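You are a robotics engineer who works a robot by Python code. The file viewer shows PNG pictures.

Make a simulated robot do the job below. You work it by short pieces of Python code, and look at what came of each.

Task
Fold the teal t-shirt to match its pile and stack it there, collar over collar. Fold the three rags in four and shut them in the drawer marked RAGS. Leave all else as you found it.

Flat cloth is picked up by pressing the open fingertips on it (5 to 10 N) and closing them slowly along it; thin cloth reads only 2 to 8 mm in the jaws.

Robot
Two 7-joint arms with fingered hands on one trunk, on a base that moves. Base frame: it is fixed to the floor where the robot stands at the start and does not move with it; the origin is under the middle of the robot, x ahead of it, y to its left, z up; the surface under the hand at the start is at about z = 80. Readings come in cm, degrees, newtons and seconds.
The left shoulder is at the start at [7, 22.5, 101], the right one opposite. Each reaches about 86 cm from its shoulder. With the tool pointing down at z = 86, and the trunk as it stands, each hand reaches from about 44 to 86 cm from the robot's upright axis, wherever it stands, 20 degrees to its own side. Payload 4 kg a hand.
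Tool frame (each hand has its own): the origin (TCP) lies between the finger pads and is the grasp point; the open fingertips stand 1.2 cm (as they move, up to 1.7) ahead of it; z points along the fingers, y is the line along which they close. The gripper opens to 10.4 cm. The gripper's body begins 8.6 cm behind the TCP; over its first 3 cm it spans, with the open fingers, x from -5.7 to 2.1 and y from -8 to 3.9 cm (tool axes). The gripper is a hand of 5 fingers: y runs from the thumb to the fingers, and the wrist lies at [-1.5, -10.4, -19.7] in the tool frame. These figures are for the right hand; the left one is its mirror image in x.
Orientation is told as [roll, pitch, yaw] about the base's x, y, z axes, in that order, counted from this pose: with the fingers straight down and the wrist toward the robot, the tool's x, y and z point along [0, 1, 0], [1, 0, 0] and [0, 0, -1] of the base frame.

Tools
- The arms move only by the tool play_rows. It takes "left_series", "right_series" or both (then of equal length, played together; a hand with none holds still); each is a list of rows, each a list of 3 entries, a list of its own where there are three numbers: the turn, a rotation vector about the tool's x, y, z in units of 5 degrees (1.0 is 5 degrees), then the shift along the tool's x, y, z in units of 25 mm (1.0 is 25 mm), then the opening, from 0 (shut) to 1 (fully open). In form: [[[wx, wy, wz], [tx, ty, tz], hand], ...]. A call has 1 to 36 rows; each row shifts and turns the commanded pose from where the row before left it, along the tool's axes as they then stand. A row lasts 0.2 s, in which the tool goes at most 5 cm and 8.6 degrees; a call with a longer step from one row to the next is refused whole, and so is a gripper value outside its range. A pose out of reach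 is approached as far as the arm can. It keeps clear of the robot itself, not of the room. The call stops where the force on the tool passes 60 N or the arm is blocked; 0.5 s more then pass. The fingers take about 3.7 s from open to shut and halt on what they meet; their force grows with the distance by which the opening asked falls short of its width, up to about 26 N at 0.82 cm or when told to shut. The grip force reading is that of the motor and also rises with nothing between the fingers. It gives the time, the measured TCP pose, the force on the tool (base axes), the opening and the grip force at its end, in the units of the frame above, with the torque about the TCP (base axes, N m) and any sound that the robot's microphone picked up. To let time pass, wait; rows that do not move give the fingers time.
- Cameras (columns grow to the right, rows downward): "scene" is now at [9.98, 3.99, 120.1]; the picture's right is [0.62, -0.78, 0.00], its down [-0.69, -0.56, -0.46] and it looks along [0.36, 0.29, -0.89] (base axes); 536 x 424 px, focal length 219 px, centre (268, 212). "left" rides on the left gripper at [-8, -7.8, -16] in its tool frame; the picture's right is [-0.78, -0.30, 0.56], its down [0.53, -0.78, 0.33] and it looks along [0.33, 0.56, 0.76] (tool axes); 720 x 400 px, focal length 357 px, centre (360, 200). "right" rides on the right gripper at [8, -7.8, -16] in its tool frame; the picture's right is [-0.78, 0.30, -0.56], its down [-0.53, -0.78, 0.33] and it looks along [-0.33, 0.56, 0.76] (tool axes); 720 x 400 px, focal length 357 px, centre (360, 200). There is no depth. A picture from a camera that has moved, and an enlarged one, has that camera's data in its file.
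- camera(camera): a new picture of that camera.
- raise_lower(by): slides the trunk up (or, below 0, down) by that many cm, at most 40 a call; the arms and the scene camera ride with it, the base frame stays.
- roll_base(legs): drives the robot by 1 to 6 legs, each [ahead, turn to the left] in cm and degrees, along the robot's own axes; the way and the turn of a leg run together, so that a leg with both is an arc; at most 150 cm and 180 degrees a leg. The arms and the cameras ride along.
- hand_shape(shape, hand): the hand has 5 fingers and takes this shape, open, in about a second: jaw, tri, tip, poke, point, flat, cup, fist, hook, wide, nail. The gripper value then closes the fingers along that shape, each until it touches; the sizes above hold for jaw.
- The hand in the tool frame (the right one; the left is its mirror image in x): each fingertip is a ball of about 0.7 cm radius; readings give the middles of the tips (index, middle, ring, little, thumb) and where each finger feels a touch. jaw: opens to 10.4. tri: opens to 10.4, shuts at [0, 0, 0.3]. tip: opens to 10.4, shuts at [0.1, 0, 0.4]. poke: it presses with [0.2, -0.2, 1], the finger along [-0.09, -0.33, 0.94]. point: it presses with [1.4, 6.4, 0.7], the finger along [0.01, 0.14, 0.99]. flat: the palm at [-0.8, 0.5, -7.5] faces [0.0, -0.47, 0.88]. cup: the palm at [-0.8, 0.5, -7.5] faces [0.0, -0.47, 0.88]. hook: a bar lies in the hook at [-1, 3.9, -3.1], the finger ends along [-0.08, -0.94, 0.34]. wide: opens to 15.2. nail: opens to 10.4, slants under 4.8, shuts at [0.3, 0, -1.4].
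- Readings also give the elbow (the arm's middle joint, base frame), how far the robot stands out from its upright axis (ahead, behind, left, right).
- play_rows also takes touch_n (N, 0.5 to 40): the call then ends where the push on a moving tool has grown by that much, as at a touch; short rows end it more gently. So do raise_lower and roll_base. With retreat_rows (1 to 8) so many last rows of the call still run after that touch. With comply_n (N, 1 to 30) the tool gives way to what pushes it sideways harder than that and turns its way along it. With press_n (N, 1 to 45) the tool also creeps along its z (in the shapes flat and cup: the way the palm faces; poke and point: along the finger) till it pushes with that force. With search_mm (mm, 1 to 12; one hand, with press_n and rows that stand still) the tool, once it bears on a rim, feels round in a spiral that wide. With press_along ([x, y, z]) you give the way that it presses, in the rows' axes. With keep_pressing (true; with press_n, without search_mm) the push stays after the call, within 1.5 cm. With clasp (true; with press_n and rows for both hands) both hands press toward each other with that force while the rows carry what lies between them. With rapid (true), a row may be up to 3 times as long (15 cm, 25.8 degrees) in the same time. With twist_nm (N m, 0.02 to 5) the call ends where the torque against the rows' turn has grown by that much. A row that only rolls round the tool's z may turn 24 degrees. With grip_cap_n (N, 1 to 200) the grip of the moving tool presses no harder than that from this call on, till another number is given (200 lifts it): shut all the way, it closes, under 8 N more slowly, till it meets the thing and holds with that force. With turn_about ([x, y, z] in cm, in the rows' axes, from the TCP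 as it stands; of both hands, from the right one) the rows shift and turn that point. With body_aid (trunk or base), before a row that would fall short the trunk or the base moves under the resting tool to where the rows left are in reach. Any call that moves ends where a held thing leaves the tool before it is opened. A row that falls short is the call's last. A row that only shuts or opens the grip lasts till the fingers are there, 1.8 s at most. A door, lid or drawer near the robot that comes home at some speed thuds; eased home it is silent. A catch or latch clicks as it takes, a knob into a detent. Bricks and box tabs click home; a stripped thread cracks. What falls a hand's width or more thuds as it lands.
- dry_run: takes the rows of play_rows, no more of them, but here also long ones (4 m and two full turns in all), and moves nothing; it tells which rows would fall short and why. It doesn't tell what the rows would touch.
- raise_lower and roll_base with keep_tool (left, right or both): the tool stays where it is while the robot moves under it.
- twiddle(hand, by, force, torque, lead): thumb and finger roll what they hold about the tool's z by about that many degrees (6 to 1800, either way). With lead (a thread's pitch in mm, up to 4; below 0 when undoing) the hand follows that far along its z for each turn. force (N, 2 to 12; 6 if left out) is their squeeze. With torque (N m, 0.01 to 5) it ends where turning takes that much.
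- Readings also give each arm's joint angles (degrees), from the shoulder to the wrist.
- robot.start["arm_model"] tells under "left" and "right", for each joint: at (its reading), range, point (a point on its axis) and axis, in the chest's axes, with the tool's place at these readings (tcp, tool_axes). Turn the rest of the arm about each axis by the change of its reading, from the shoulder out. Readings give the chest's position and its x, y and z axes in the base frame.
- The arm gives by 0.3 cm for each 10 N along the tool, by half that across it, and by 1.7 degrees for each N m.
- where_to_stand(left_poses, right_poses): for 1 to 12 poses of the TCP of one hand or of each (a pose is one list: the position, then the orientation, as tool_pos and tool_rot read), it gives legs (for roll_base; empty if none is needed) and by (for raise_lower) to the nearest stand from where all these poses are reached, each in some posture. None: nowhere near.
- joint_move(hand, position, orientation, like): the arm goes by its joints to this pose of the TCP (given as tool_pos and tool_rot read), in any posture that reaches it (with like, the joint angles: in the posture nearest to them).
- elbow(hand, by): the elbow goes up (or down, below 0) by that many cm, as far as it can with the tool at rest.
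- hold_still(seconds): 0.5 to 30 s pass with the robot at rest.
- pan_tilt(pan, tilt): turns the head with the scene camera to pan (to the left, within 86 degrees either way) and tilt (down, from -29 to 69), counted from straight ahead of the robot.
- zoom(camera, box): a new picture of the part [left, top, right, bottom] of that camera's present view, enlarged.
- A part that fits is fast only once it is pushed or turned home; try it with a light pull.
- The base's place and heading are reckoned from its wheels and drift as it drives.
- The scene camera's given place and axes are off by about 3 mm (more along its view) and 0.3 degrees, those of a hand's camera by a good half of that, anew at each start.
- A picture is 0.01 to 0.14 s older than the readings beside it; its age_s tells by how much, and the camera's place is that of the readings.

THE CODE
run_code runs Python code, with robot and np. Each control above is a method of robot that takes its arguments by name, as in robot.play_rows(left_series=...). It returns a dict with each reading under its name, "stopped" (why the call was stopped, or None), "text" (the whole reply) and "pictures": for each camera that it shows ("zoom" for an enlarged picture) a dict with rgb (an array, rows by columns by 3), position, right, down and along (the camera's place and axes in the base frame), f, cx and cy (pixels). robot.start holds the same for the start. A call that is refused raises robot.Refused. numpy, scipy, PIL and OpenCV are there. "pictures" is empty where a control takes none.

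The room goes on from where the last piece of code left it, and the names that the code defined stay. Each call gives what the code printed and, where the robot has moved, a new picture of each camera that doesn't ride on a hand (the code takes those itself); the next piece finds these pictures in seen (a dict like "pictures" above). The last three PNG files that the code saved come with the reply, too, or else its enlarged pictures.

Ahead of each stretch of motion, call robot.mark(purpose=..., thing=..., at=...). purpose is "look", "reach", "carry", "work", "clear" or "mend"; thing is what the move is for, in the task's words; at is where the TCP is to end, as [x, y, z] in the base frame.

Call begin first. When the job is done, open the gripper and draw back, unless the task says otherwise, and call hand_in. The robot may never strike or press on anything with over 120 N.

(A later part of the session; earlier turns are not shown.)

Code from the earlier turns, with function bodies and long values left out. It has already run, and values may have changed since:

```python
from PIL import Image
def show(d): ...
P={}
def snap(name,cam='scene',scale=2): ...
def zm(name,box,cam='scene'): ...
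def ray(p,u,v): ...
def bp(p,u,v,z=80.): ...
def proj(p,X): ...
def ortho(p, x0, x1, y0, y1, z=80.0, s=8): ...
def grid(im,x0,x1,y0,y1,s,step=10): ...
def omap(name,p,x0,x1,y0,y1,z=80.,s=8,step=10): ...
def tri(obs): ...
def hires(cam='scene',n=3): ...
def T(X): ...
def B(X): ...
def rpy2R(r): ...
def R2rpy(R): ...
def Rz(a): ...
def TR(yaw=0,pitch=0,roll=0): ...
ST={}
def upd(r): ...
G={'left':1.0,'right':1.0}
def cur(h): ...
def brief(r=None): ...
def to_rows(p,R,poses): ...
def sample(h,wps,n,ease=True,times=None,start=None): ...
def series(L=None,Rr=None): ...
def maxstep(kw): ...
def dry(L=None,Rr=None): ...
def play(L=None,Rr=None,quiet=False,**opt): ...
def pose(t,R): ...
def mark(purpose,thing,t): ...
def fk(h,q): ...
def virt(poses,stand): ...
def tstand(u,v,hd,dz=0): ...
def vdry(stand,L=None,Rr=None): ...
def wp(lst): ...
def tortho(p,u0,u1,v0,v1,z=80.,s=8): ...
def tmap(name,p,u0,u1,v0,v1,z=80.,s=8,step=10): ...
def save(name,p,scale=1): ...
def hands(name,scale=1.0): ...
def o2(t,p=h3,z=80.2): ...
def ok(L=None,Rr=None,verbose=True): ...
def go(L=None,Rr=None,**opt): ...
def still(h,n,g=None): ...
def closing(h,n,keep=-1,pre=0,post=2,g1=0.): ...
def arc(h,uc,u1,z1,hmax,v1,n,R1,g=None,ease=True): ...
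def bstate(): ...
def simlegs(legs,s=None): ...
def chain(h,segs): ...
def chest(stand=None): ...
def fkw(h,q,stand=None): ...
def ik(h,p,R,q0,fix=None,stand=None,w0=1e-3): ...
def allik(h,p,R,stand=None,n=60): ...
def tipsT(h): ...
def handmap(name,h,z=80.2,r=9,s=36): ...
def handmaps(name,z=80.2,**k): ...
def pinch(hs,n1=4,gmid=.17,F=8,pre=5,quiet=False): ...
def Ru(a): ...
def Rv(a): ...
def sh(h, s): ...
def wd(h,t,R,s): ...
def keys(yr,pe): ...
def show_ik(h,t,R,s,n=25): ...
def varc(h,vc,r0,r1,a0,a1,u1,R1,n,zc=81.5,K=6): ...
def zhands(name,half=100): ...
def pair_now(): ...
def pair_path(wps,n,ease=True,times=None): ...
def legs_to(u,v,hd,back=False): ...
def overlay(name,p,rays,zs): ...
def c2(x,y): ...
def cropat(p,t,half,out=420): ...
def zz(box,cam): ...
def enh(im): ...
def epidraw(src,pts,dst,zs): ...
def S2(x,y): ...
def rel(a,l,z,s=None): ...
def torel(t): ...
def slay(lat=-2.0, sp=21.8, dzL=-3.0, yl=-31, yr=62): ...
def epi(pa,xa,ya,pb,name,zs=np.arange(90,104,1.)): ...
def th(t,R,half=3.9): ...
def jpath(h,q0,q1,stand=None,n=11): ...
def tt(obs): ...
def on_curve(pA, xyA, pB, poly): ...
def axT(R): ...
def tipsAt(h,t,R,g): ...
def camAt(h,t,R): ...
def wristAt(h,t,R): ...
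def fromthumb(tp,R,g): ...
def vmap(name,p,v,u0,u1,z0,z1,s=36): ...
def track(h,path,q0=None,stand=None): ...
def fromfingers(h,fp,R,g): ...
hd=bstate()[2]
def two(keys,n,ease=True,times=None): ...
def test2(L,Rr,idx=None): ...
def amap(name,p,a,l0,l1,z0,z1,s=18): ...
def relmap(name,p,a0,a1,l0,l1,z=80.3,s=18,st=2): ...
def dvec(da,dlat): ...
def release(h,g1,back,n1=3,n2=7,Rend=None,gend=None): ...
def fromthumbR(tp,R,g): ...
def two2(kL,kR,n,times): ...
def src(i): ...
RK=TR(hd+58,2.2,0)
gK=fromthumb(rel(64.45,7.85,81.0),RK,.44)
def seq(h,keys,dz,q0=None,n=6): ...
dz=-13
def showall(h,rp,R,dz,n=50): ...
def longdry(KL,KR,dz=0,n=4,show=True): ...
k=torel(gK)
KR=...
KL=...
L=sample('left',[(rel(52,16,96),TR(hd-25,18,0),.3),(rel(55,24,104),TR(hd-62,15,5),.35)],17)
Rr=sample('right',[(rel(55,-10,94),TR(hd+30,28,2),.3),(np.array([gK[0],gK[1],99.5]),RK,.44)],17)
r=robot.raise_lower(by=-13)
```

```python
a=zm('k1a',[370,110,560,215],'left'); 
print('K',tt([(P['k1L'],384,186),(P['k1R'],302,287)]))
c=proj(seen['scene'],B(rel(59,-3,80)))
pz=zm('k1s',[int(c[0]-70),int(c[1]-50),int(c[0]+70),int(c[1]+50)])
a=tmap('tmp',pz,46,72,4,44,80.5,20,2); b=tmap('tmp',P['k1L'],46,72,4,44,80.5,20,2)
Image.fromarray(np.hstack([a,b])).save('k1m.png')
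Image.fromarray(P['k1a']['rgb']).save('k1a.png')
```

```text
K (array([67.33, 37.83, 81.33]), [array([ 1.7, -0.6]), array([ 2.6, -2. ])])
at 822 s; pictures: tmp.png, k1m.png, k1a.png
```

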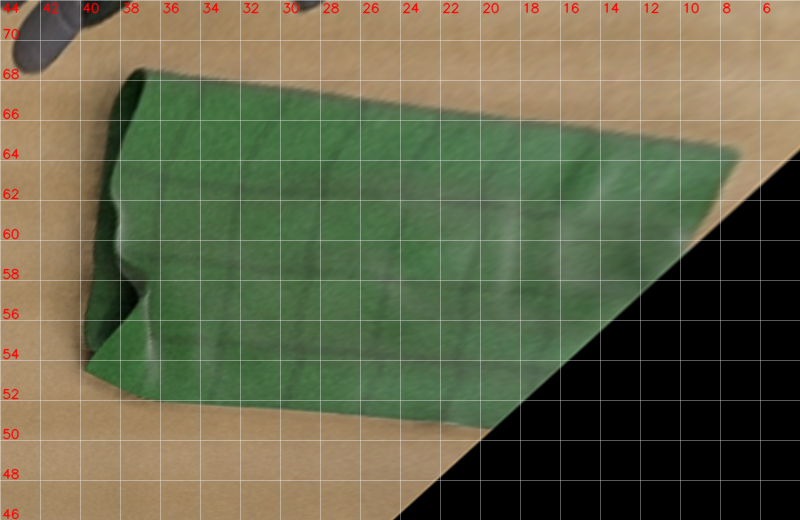

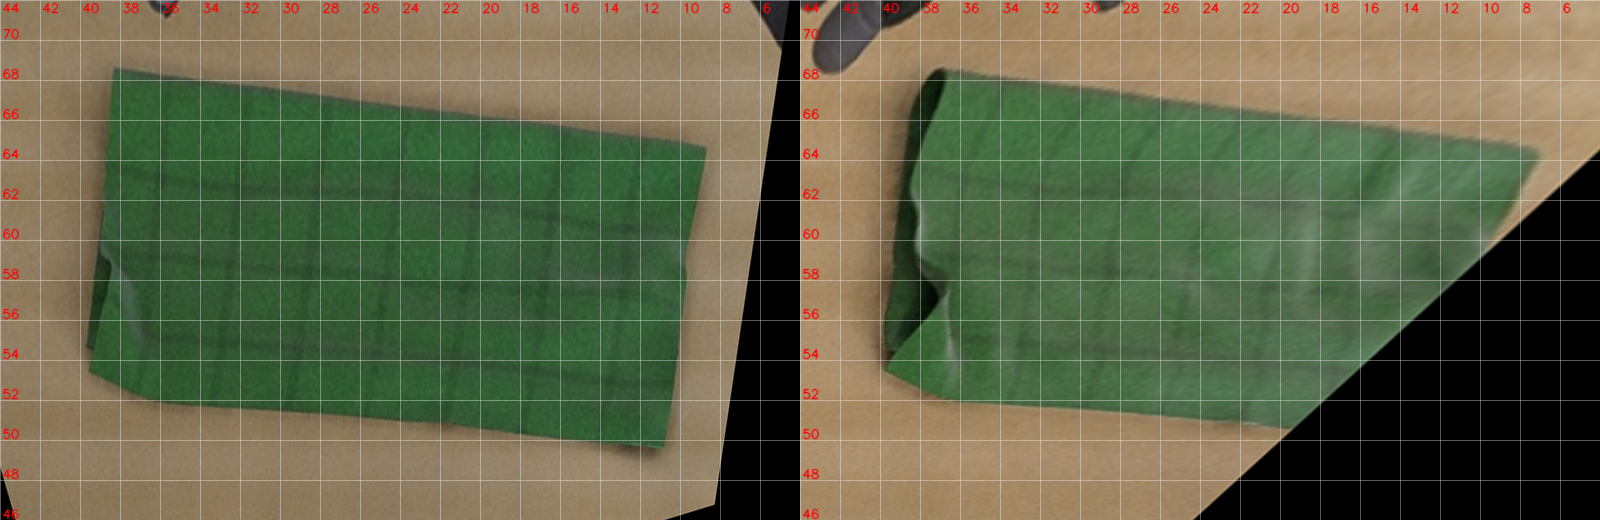

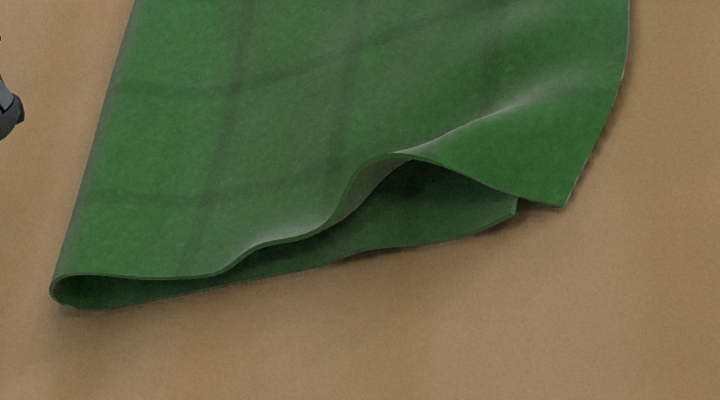

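```python
gK=np.array([66.9,37.25,81.9])
mark('reach','green rag',gK)
Rr=sample('right',[(gK,RK,.44)],5)
r=go(None,Rr,quiet=True)
r=play(None,still('right',5),press_n=9,keep_pressing=True,quiet=True)
a0=zz([260,170,460,370],'right'); print(tipsT('right'))
r=play(None,closing('right',4,keep=-0.9,post=1,g1=.25),press_n=9,keep_pressing=True)
a1=zz([260,170,460,370],'right'); print(tipsT('right'))
Image.fromarray(np.hstack([a0['rgb'],a1['rgb']])).save('k2.png')
zm('k2a',[340,110,500,215],'left')
```

```text
[[68.11 40.01 81.04]
 [69.57 39.13 81.06]
 [70.97 38.09 81.42]
 [72.22 37.29 82.61]
 [65.04 34.78 80.95]]
t 825.7 stopped None base [-11.02, 30.9, 16.6] chest z 110.27
  left T [57.41 52.37 91.05] rot [  5.2 -15.6 -66.2] F [-0.2, -0.2, -1.7] w 3.47 ff 0.0 elb [ 25.  84. 111.] q [95, 70, -101, 103, 121, -37, -47]
  right T [65.73 35.74 80.92] rot [-0.2 -2.2 53.6] F [1.6, -1.4, 5.7] w 2.01 ff 6.5 elb [ 37.   5. 100.] q [71, 6, -74, 59, 74, -53, -11]
  > right_still pressing with: 9
  > right_touch: [[0.85, 1.05, 1.01], -, -, -, -]
  > right joints allow a turn about the tool's z of: [100.0, -30.0]
[[65.98 36.95 80.75]
 [67.58 36.29 80.75]
 [68.81 35.31 81.  ]
 [70.14 34.55 82.24]
 [65.5  35.53 81.04]]
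at 826 s; pictures: scene, k2.png, k2a.png
```

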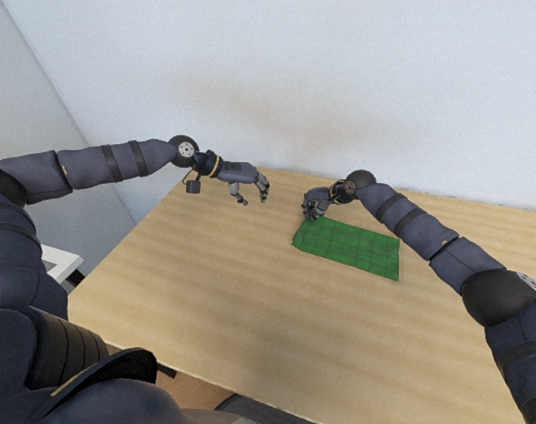

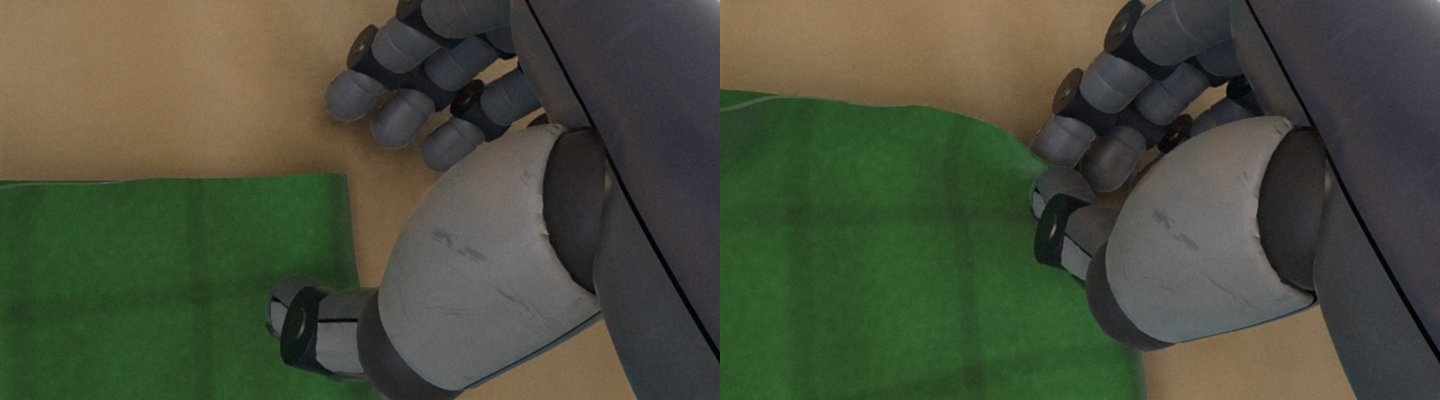

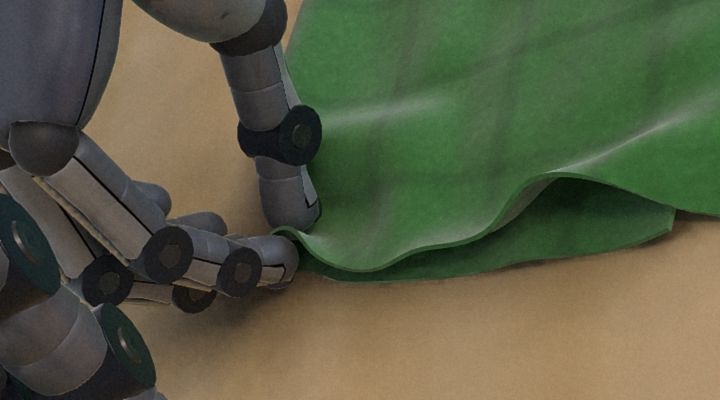

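```python
r=play(None,closing('right',2,keep=0,post=2,g1=0.),press_n=7,quiet=True)
print(tipsT('right'),ST['right_gripper_width'],ST['right_finger_force'])
mark('work','green rag',rel(63.7,-15,83))
Rr=sample('right',[((65.5,35.6,83.2),TR(hd+58,4,0),0),((64.6,35.0,86.5),TR(hd+60,9,0),0)],7)
r=go(None,Rr)
zm('k3b',[160,130,460,400],'right')
zm('k3a',[340,70,560,215],'left')
```

```text
[[65.51 36.86 80.77]
 [66.99 35.57 80.77]
 [68.29 34.45 81.02]
 [69.62 33.72 82.25]
 [65.96 36.07 81.32]] 0.54 25.9
t 829.2 stopped None base [-11.02, 30.9, 16.6] chest z 110.27
  left T [57.46 52.36 91.02] rot [  5.2 -15.5 -66.1] F [-1.3, 0.3, -1.0] w 3.47 ff 0.0 elb [ 25.  84. 111.] q [95, 70, -101, 103, 121, -37, -47]
  right T [64.6  34.93 86.02] rot [ 0.2 -8.3 55.3] F [0.4, 0.6, 0.0] w 0.1 ff 25.8 elb [ 36.   2. 101.] q [72, 13, -71, 70, 75, -53, -9]
  > right joints allow a turn about the tool's z of: [120.0, -50.0]
at 829 s; pictures: scene, k3b.png, k3a.png
```

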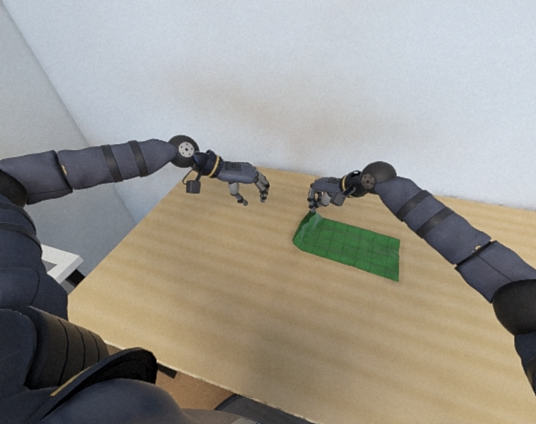

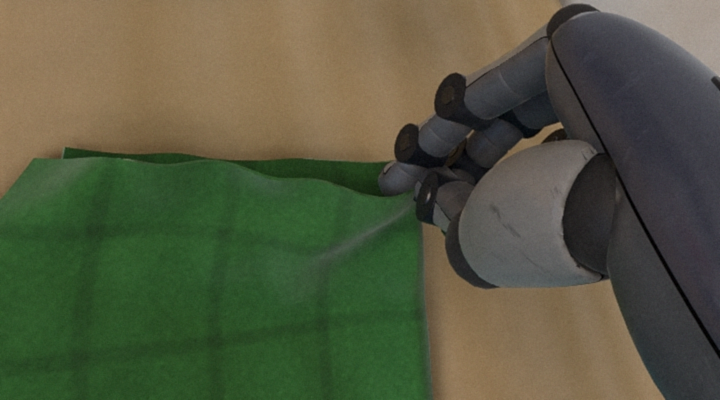

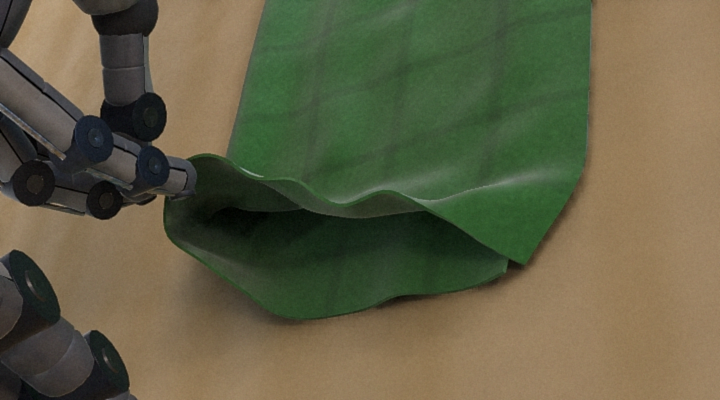

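```python
Rr=sample('right',[((63.3,34.2,89),TR(hd+62,13,0),0),((61.8,33.3,91.5),TR(hd+65,16,0),0)],7)
L=sample('left',[((57,50,87.5),TR(hd-68,24,6),.35)],7)
print(test2(L,Rr))
r=go(L,Rr)
hands('k4')
zm('k4a',[300,30,600,260],'left')
c=proj(seen['scene'],B([58,32,84])); zm('k4s',[int(c[0]-45),int(c[1]-35),int(c[0]+45),int(c[1]+35)])
```

```text
left [[92, 70, -100, 103, 125, -35, -52], [87, 70, -97, 102, 131, -34, -61], [82, 69, -94, 101, 137, -33, -70], [81, 69, -94, 100, 139, -33, -71]] elb z [110, 109, 108, 107] maxerr 0.0
right [[72, 15, -70, 74, 75, -52, -9], [71, 18, -68, 79, 77, -52, -10], [71, 21, -66, 82, 79, -52, -12], [71, 21, -66, 83, 80, -52, -12]] elb z [100, 100, 100, 100] maxerr 0.0
True
t 830.2 stopped stopped in row 1 (right hand): the held thing left the tool; the commanded pose is now the measured one base [-11.02, 30.9, 16.6] chest z 110.27
  left T [57.43 52.2  90.84] rot [  5.2 -15.5 -66.7] F [-1.0, -0.4, -0.4] w 3.47 ff 0.1 elb [ 26.  84. 111.] q [94, 70, -101, 103, 122, -37, -48]
  right T [64.45 34.83 86.31] rot [ 0.2 -9.  55.3] F [1.3, 1.0, 0.0] w 0.0 ff 6.0 elb [ 36.   1. 101.] q [72, 14, -70, 72, 74, -52, -9]
  > left joints allow a turn about the tool's z of: [150.0, -10.0]
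  > right joints allow a turn about the tool's z of: [130.0, -50.0]
  > stopped in row 1 (right hand): the held thing left the tool; the commanded pose is now the measured one
at 830 s; pictures: scene, k4.png, k4a.png, k4s.png
```

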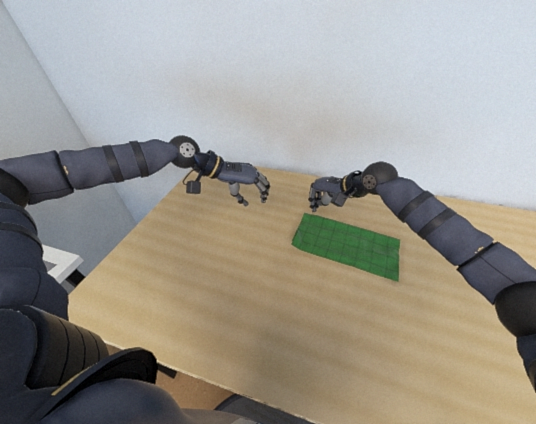

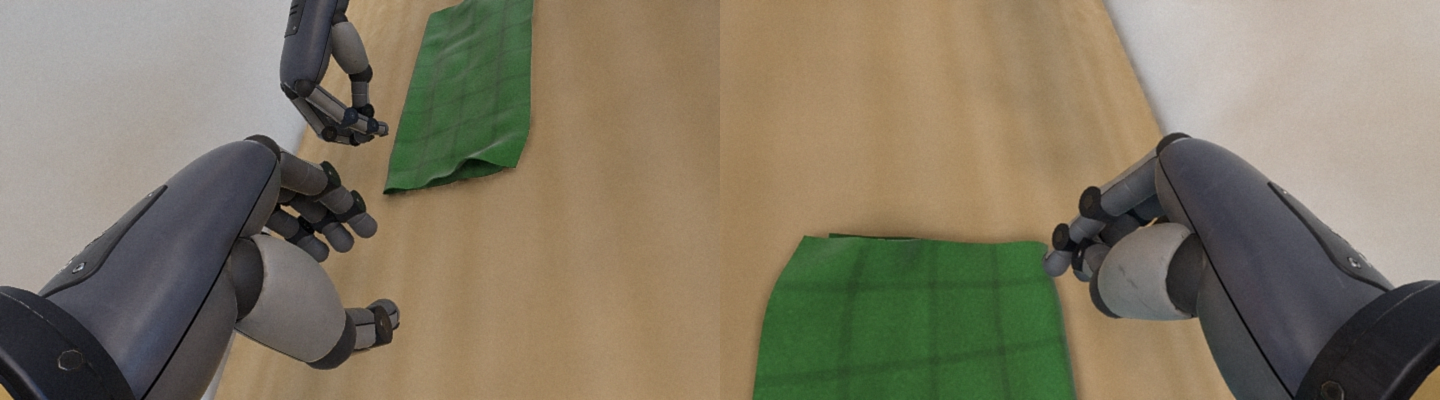

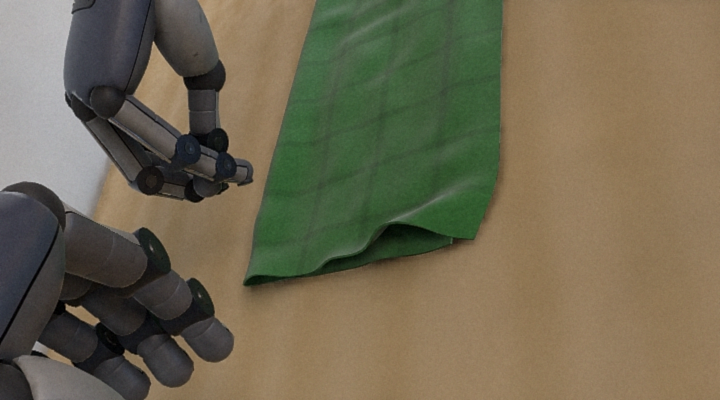

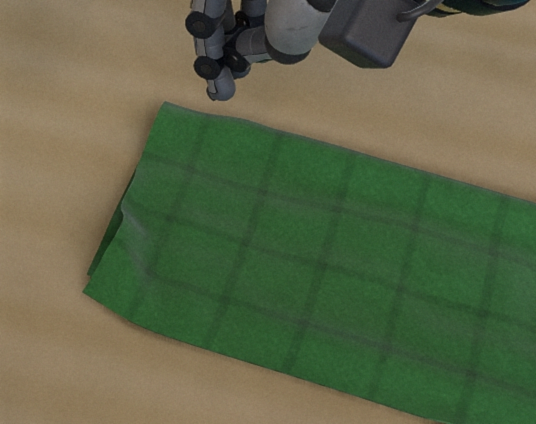

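```python
print('K',tt([(P['k4a'],245,281),(P['k4s'],164,102)]))
a=tmap('tmp',P['k4s'],50,72,22,44,80.8,28,2); b=tmap('tmp',P['k4R'],50,72,22,44,80.8,28,2)
Image.fromarray(np.hstack([a,b])).save('k4m.png')
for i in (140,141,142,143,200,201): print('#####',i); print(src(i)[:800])
```

```text
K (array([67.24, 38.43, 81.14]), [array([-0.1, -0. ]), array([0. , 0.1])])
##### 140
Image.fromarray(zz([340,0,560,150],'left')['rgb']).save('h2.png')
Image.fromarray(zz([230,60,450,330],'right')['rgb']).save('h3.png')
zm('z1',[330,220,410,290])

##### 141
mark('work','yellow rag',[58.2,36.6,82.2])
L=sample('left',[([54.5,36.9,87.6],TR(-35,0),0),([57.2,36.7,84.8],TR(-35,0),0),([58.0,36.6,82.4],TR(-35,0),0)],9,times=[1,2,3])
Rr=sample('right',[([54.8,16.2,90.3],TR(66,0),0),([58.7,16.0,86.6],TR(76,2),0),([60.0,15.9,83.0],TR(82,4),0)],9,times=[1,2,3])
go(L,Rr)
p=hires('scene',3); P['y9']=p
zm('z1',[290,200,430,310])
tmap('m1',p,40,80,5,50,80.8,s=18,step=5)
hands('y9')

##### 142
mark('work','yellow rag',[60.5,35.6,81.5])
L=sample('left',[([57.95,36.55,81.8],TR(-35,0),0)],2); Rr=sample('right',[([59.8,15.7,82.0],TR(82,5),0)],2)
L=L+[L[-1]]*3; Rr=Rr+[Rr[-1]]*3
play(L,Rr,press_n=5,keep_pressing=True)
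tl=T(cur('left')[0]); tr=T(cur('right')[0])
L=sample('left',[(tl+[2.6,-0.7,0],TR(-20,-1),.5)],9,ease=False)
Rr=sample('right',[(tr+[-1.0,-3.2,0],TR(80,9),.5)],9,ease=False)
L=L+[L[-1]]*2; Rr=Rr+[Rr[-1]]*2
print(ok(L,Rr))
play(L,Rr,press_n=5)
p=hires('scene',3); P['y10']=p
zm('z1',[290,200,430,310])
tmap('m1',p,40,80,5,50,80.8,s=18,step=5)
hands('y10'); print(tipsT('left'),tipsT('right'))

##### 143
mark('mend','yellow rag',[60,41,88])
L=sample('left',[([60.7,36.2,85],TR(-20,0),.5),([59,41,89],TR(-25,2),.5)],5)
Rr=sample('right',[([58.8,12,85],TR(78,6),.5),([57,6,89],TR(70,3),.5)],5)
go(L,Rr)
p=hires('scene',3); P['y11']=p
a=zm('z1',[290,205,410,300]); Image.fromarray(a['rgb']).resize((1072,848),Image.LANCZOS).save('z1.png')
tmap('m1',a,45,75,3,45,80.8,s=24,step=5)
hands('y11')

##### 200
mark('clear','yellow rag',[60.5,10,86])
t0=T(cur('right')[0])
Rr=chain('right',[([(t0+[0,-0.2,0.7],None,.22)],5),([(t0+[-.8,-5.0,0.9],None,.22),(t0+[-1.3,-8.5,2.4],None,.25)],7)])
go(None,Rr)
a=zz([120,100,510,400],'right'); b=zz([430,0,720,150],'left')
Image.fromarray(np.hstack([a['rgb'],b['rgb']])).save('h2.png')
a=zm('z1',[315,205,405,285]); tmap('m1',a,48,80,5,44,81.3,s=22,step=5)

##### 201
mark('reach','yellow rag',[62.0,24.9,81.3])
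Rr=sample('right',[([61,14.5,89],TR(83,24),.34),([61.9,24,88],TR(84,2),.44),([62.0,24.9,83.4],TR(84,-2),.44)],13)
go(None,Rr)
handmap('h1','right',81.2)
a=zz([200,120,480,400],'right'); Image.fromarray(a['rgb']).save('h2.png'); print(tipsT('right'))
at 830 s; pictures: tmp.png, k4m.png
```

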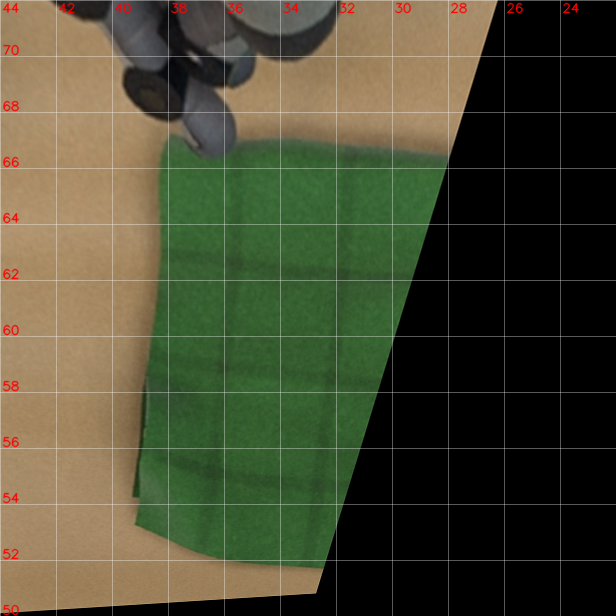

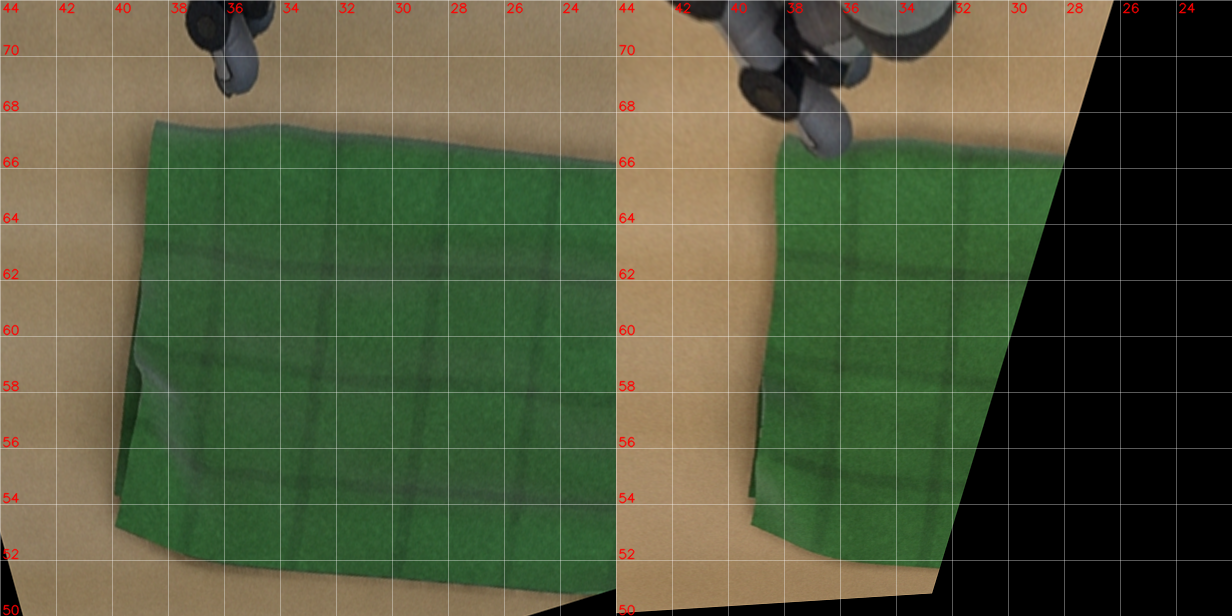

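```python
RK=TR(42,0.5,0); gK=fromthumb([63.5,34.6,81.0],RK,.52); gK[2]=82.0
print(gK,tipsAt('right',gK,RK,.52).round(1))
mark('mend','green rag',gK)
Rr=chain('right',[([(gK+[-.3,-.3,3.2],RK,.5)],9),([(gK,RK,.52)],3)])
print(test2(None,Rr))
r=go(None,Rr,quiet=True)
r=play(None,still('right',5),press_n=8,keep_pressing=True,quiet=True)
a0=zz([240,170,460,380],'right'); print(tipsT('right'))
def closing2(h,n,keep,g1,post=1):
    p,R=cur(h); g0=G[h]; out=[]
    for i in range(1,n+1):
        f=i/n; out.append((p+R[:,1]*keep*f*(g0-g1)*5.2,R,g0+(g1-g0)*f))
    return out+[out[-1]]*post
r=play(None,closing2('right',5,-0.7,.28),press_n=7,keep_pressing=True)
a1=zz([240,170,460,380],'right'); print(tipsT('right'))
Image.fromarray(np.hstack([a0['rgb'],a1['rgb']])).save('k2.png')
zm('k2a',[340,110,500,215],'left')
```

```text
[66.1  36.94 82.  ] [[68.2 39.7 81.7]
 [69.4 38.4 81.6]
 [70.6 37.3 82. ]
 [71.5 36.1 83.5]
 [63.5 34.6 81.7]]
right [[73, 10, -73, 69, 69, -55, 0], [75, 7, -74, 66, 67, -57, 6], [75, 5, -75, 62, 65, -57, 9], [73, 4, -76, 60, 64, -55, 8]] elb z [101, 102, 102, 101] maxerr 0.0
True
[[68.22 39.76 80.93]
 [69.3  38.44 80.92]
 [70.49 37.23 81.29]
 [71.51 36.29 82.49]
 [63.57 34.56 80.95]]
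t 836.2 stopped None base [-11.02, 30.9, 16.6] chest z 110.27
  left T [57.39 52.25 90.84] rot [  5.2 -15.6 -66.7] F [-0.6, -0.7, -0.9] w 3.47 ff 0.0 elb [ 26.  84. 111.] q [94, 70, -101, 103, 122, -37, -48]
  right T [65.49 36.47 81.02] rot [ 0.2 -0.9 42.1] F [2.0, 1.5, 6.1] w 1.83 ff 4.1 elb [ 37.   6. 100.] q [71, 6, -75, 63, 62, -55, 9]
  > right_still pressing with: 7
  > right_touch: [[0.93, 1.25, 1.04], -, -, -, -]
  > right joints allow a turn about the tool's z of: [90.0, -40.0]
[[66.09 37.81 80.74]
 [67.35 36.75 80.77]
 [68.37 35.31 81.03]
 [69.47 34.39 82.21]
 [64.96 36.11 81.01]]
at 836 s; pictures: scene, k2.png, k2a.png
```

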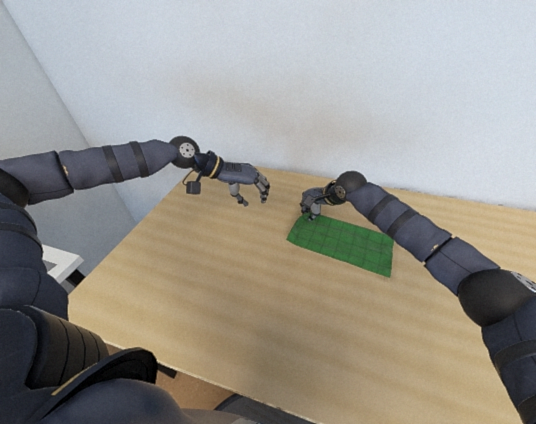

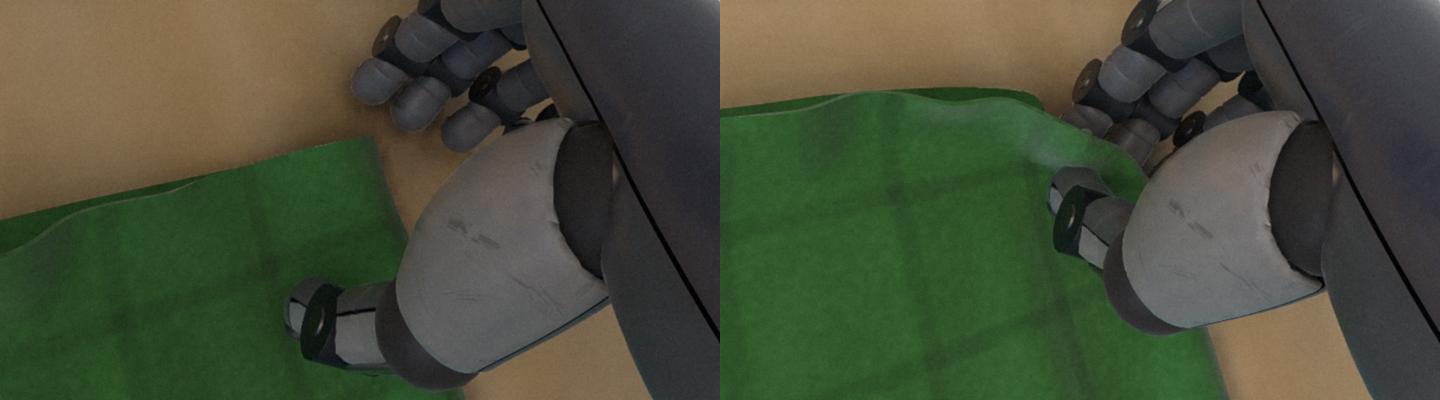

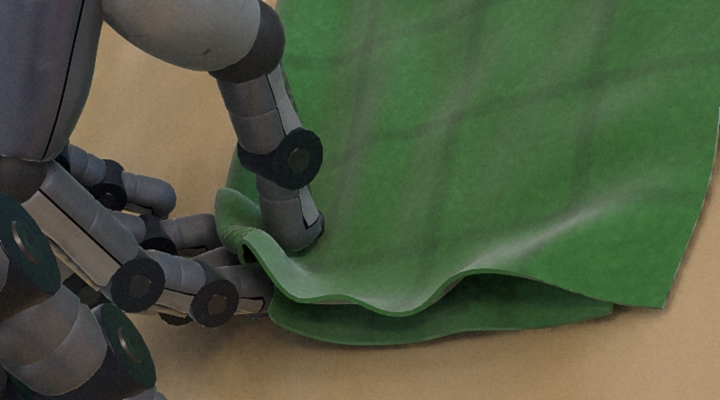

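```python
r=play(None,closing2('right',4,0,0.,post=2),press_n=4,quiet=True)
print(tipsT('right'),ST['right_gripper_width'],ST['right_finger_force'],np.round(ST['right_fingertips'],2))
mark('work','green rag',rel(63.7,-15,83))
Rr=sample('right',[((65.4,36.5,83.2),TR(43,3,0),0),((64.4,36.0,86.5),TR(47,8,0),0)],7)
r=go(None,Rr)
print(np.round(ST['right_fingertips'],2))
zm('k3b',[160,130,460,400],'right')
zm('k3a',[340,70,560,235],'left')
```

```text
[[65.88 37.61 80.8 ]
 [66.75 36.33 80.83]
 [67.73 34.92 81.2 ]
 [68.88 33.83 82.34]
 [65.18 36.25 81.09]] 0.67 25.9 [[ 0.47  1.16  0.36]
 [-1.06  0.95  0.32]
 [-2.76  0.73 -0.06]
 [-4.34  0.87 -1.21]
 [-0.06 -0.26  0.05]]
t 840.9 stopped None base [-11.02, 30.9, 16.6] chest z 110.27
  left T [57.41 52.25 90.82] rot [  5.2 -15.5 -66.7] F [-1.1, -0.8, -0.9] w 3.47 ff 0.0 elb [ 26.  84. 111.] q [94, 70, -101, 103, 122, -37, -48]
  right T [64.52 35.96 86.2 ] rot [-0.1 -7.8 46.8] F [0.4, 1.0, 0.4] w 0.59 ff 26.1 elb [ 36.   2. 101.] q [72, 12, -72, 74, 63, -54, 7]
  > right joints allow a turn about the tool's z of: [110.0, -60.0]
[[ 0.48  1.22  0.36]
 [-1.14  1.02  0.28]
 [-2.78  0.61  0.01]
 [-4.23  0.69 -1.19]
 [ 0.05 -0.27 -0.02]]
at 841 s; pictures: scene, k3b.png, k3a.png
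```

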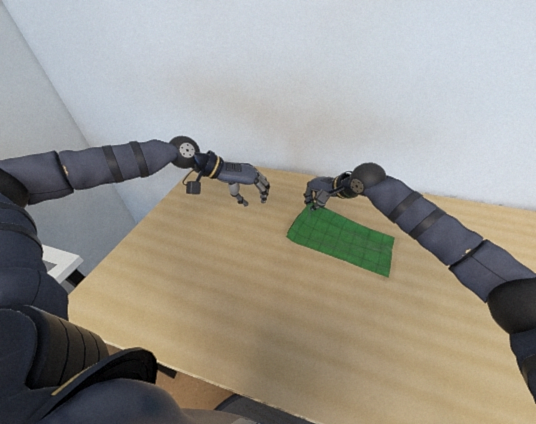

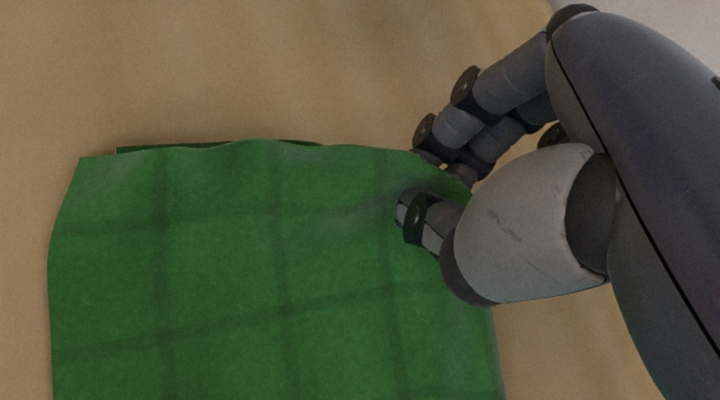

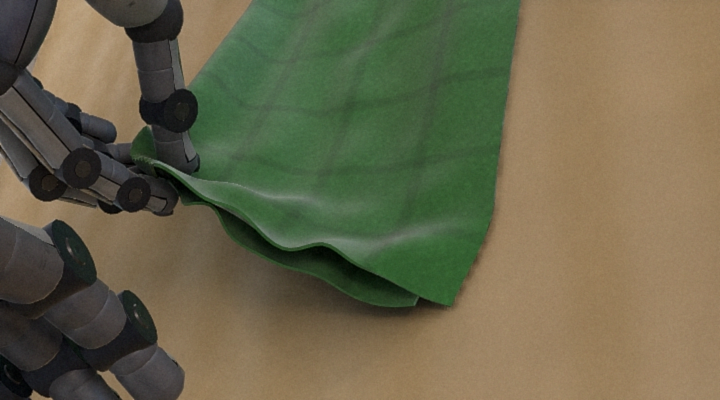

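```python
print('Nb',tt([(P['k3a'],413,306),(P['k3b'],116,147)]))
print('Nt',tt([(P['k3a'],452,305),(P['k3b'],80,157)]))
c=proj(seen['scene'],B(rel(59,-2,80)))
pz=zm('k5s',[int(c[0]-70),int(c[1]-50),int(c[0]+70),int(c[1]+50)])
tmap('k5m',pz,46,72,6,46,80.5,22,2)
```

```text
Nb (array([56.94, 41.83, 80.54]), [array([ 8.3, -2.4]), array([ 8.1, -4.1])])
Nt (array([55.85, 41.82, 80.01]), [array([ 6.8, -2.2]), array([ 6.9, -3.3])])
at 841 s; pictures: k5s.png, k5m.png
```

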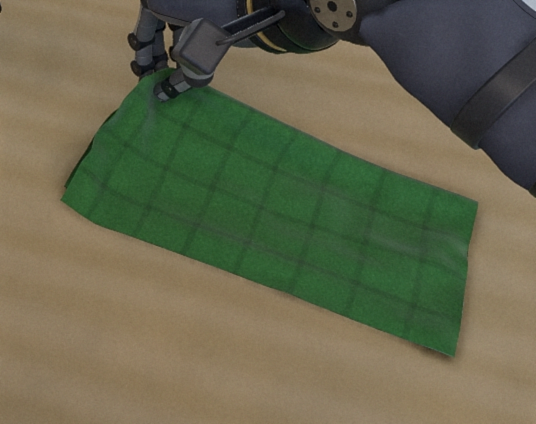

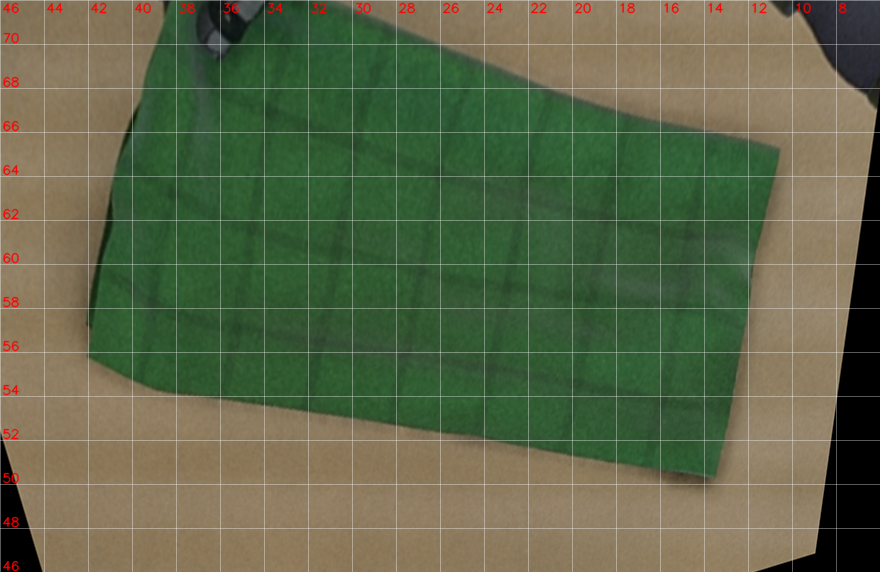

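```python
Rr=sample('right',[((63.6,35.6,88.5),TR(51,12,0),0),((62.6,35.2,90.6),TR(55,15,0),0)],7)
L=sample('left',[((57.5,49,86.5),TR(-76,27,6),.33)],7)
print(test2(L,Rr))
r=go(L,Rr)
print(np.round(ST['right_fingertips'],2))
hands('k6')
zm('k6a',[300,40,600,300],'left')
zm('k6b',[130,150,430,400],'right')
```

```text
left [[90, 69, -99, 102, 127, -36, -55], [83, 68, -95, 99, 136, -35, -67], [76, 67, -90, 97, 144, -35, -79], [75, 66, -90, 96, 145, -36, -81]] elb z [110, 108, 106, 106] maxerr 0.01
right [[72, 13, -71, 76, 65, -53, 5], [71, 15, -69, 79, 67, -52, 2], [71, 18, -68, 82, 71, -51, -2], [71, 18, -67, 82, 71, -51, -2]] elb z [100, 100, 100, 100] maxerr 0.0
True
t 842.9 stopped None base [-11.02, 30.9, 16.6] chest z 110.27
  left T [57.51 48.94 86.51] rot [  5.8 -26.8 -75.9] F [0.1, -1.1, 1.7] w 3.4 ff 0.1 elb [ 27.  82. 106.] q [75, 66, -89, 96, 145, -36, -80]
  right T [62.64 35.2  90.57] rot [  0.1 -15.   55.1] F [1.1, 1.2, -0.4] w 0.58 ff 26.5 elb [ 35.  -1. 100.] q [71, 18, -67, 82, 71, -51, -3]
  > left joints allow a turn about the tool's z of: [140.0, -30.0]
  > right joints allow a turn about the tool's z of: [150.0, -80.0]
[[ 0.48  1.22  0.36]
 [-1.14  1.02  0.28]
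 [-2.78  0.61  0.01]
 [-4.23  0.69 -1.19]
 [ 0.07 -0.18 -0.02]]
at 843 s; pictures: scene, k6.png, k6a.png, k6b.png
```

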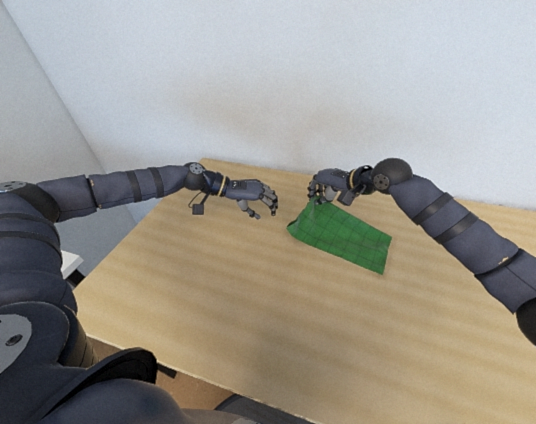

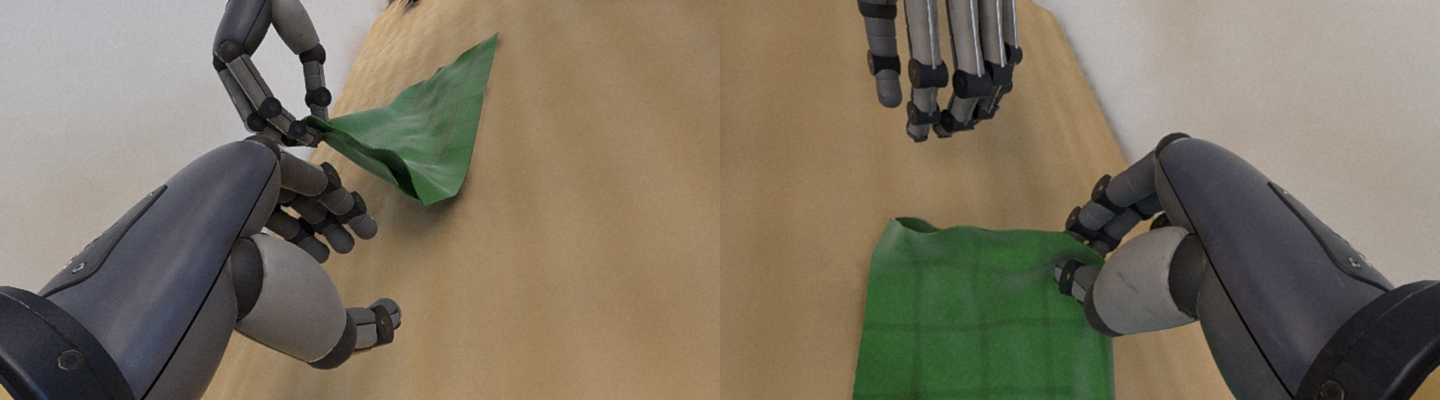

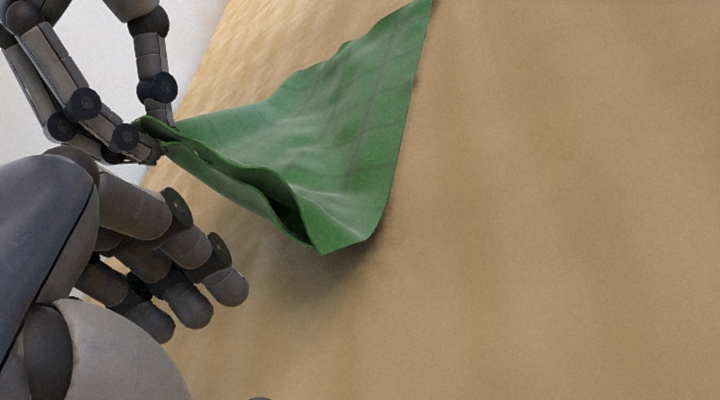

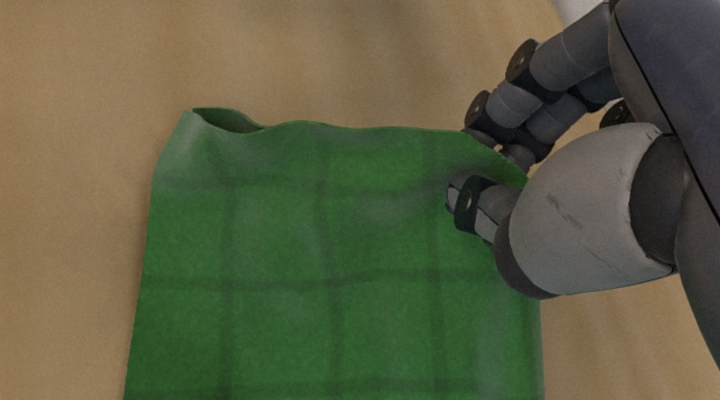

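```python
A_,B_=P['k6a'],P['k6b']
print('Nt',tt([(A_,322,254),(B_,186,112)]))
print('Nb',tt([(A_,313,247),(B_,193,108)]))
topB=[(186,112),(200,114),(215,126),(240,132),(270,127),(300,121),(340,126),(380,128),(420,128),(465,135)]
for xy in [(308,232),(298,205),(286,183),(270,170),(240,165),(210,148)]: print('top',xy,on_curve(A_,xy,B_,topB))
botB=[(193,108),(215,107),(235,111),(250,120),(265,127)]
for xy in [(295,237),(280,226),(260,212)]: print('bot',xy,on_curve(A_,xy,B_,botB))
hemB=[(186,112),(170,140),(155,172),(150,210),(142,280),(133,340),(124,400)]
for xy in [(345,247),(370,238),(384,215),(395,175),(410,100)]: print('hem',xy,on_curve(A_,xy,B_,hemB))
c=proj(seen['scene'],B([58,27,83]))
pz=zm('k6s',[int(c[0]-70),int(c[1]-50),int(c[0]+70),int(c[1]+50)])
tmap('k6m',pz,46,72,6,46,80.5,22,2)
```

```text
Nt (array([56.53, 41.99, 83.26]), [array([ 4.9, -1.4]), array([ 6.2, -2.5])])
Nb (array([56.64, 41.9 , 83.75]), [array([ 5.2, -1.4]), array([ 6.5, -2.7])])
top (308, 232) (np.float64(0.1), array([57.17, 40.84, 83.97]), array([219., 127.]))
top (298, 205) (np.float64(0.0), array([56.91, 40.17, 85.11]), array([225., 128.]))
top (286, 183) (np.float64(0.1), array([56.9 , 39.54, 86.09]), array([237., 131.]))
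top (270, 170) (np.float64(0.2), array([57.22, 39.18, 86.93]), array([258., 129.]))
top (240, 165) (np.float64(0.2), array([58.3 , 38.96, 87.91]), array([301., 121.]))
top (210, 148) (np.float64(0.4), array([59.35, 38.07, 89.18]), array([352., 127.]))
bot (295, 237) (np.float64(0.2), array([57.53, 41.34, 84.39]), array([231., 110.]))
bot (280, 226) (np.float64(0.0), array([58.2 , 40.55, 84.83]), array([257., 123.]))
bot (260, 212) (np.float64(19.3), array([58.41, 40.1 , 85.68]), array([265., 127.]))
hem (345, 247) (np.float64(0.1), array([56.03, 41.38, 82.63]), array([175., 131.]))
hem (370, 238) (np.float64(0.2), array([55.5 , 40.08, 81.48]), array([154., 176.]))
hem (384, 215) (np.float64(0.30000000000000004), array([55.25, 37.76, 80.65]), array([146., 244.]))
hem (395, 175) (np.float64(0.2), array([54.67, 34.56, 80.41]), array([133., 340.]))
hem (410, 100) (np.float64(68.1), array([53.01, 32.38, 82.8 ]), array([124., 400.]))
at 843 s; pictures: k6s.png, k6m.png
```

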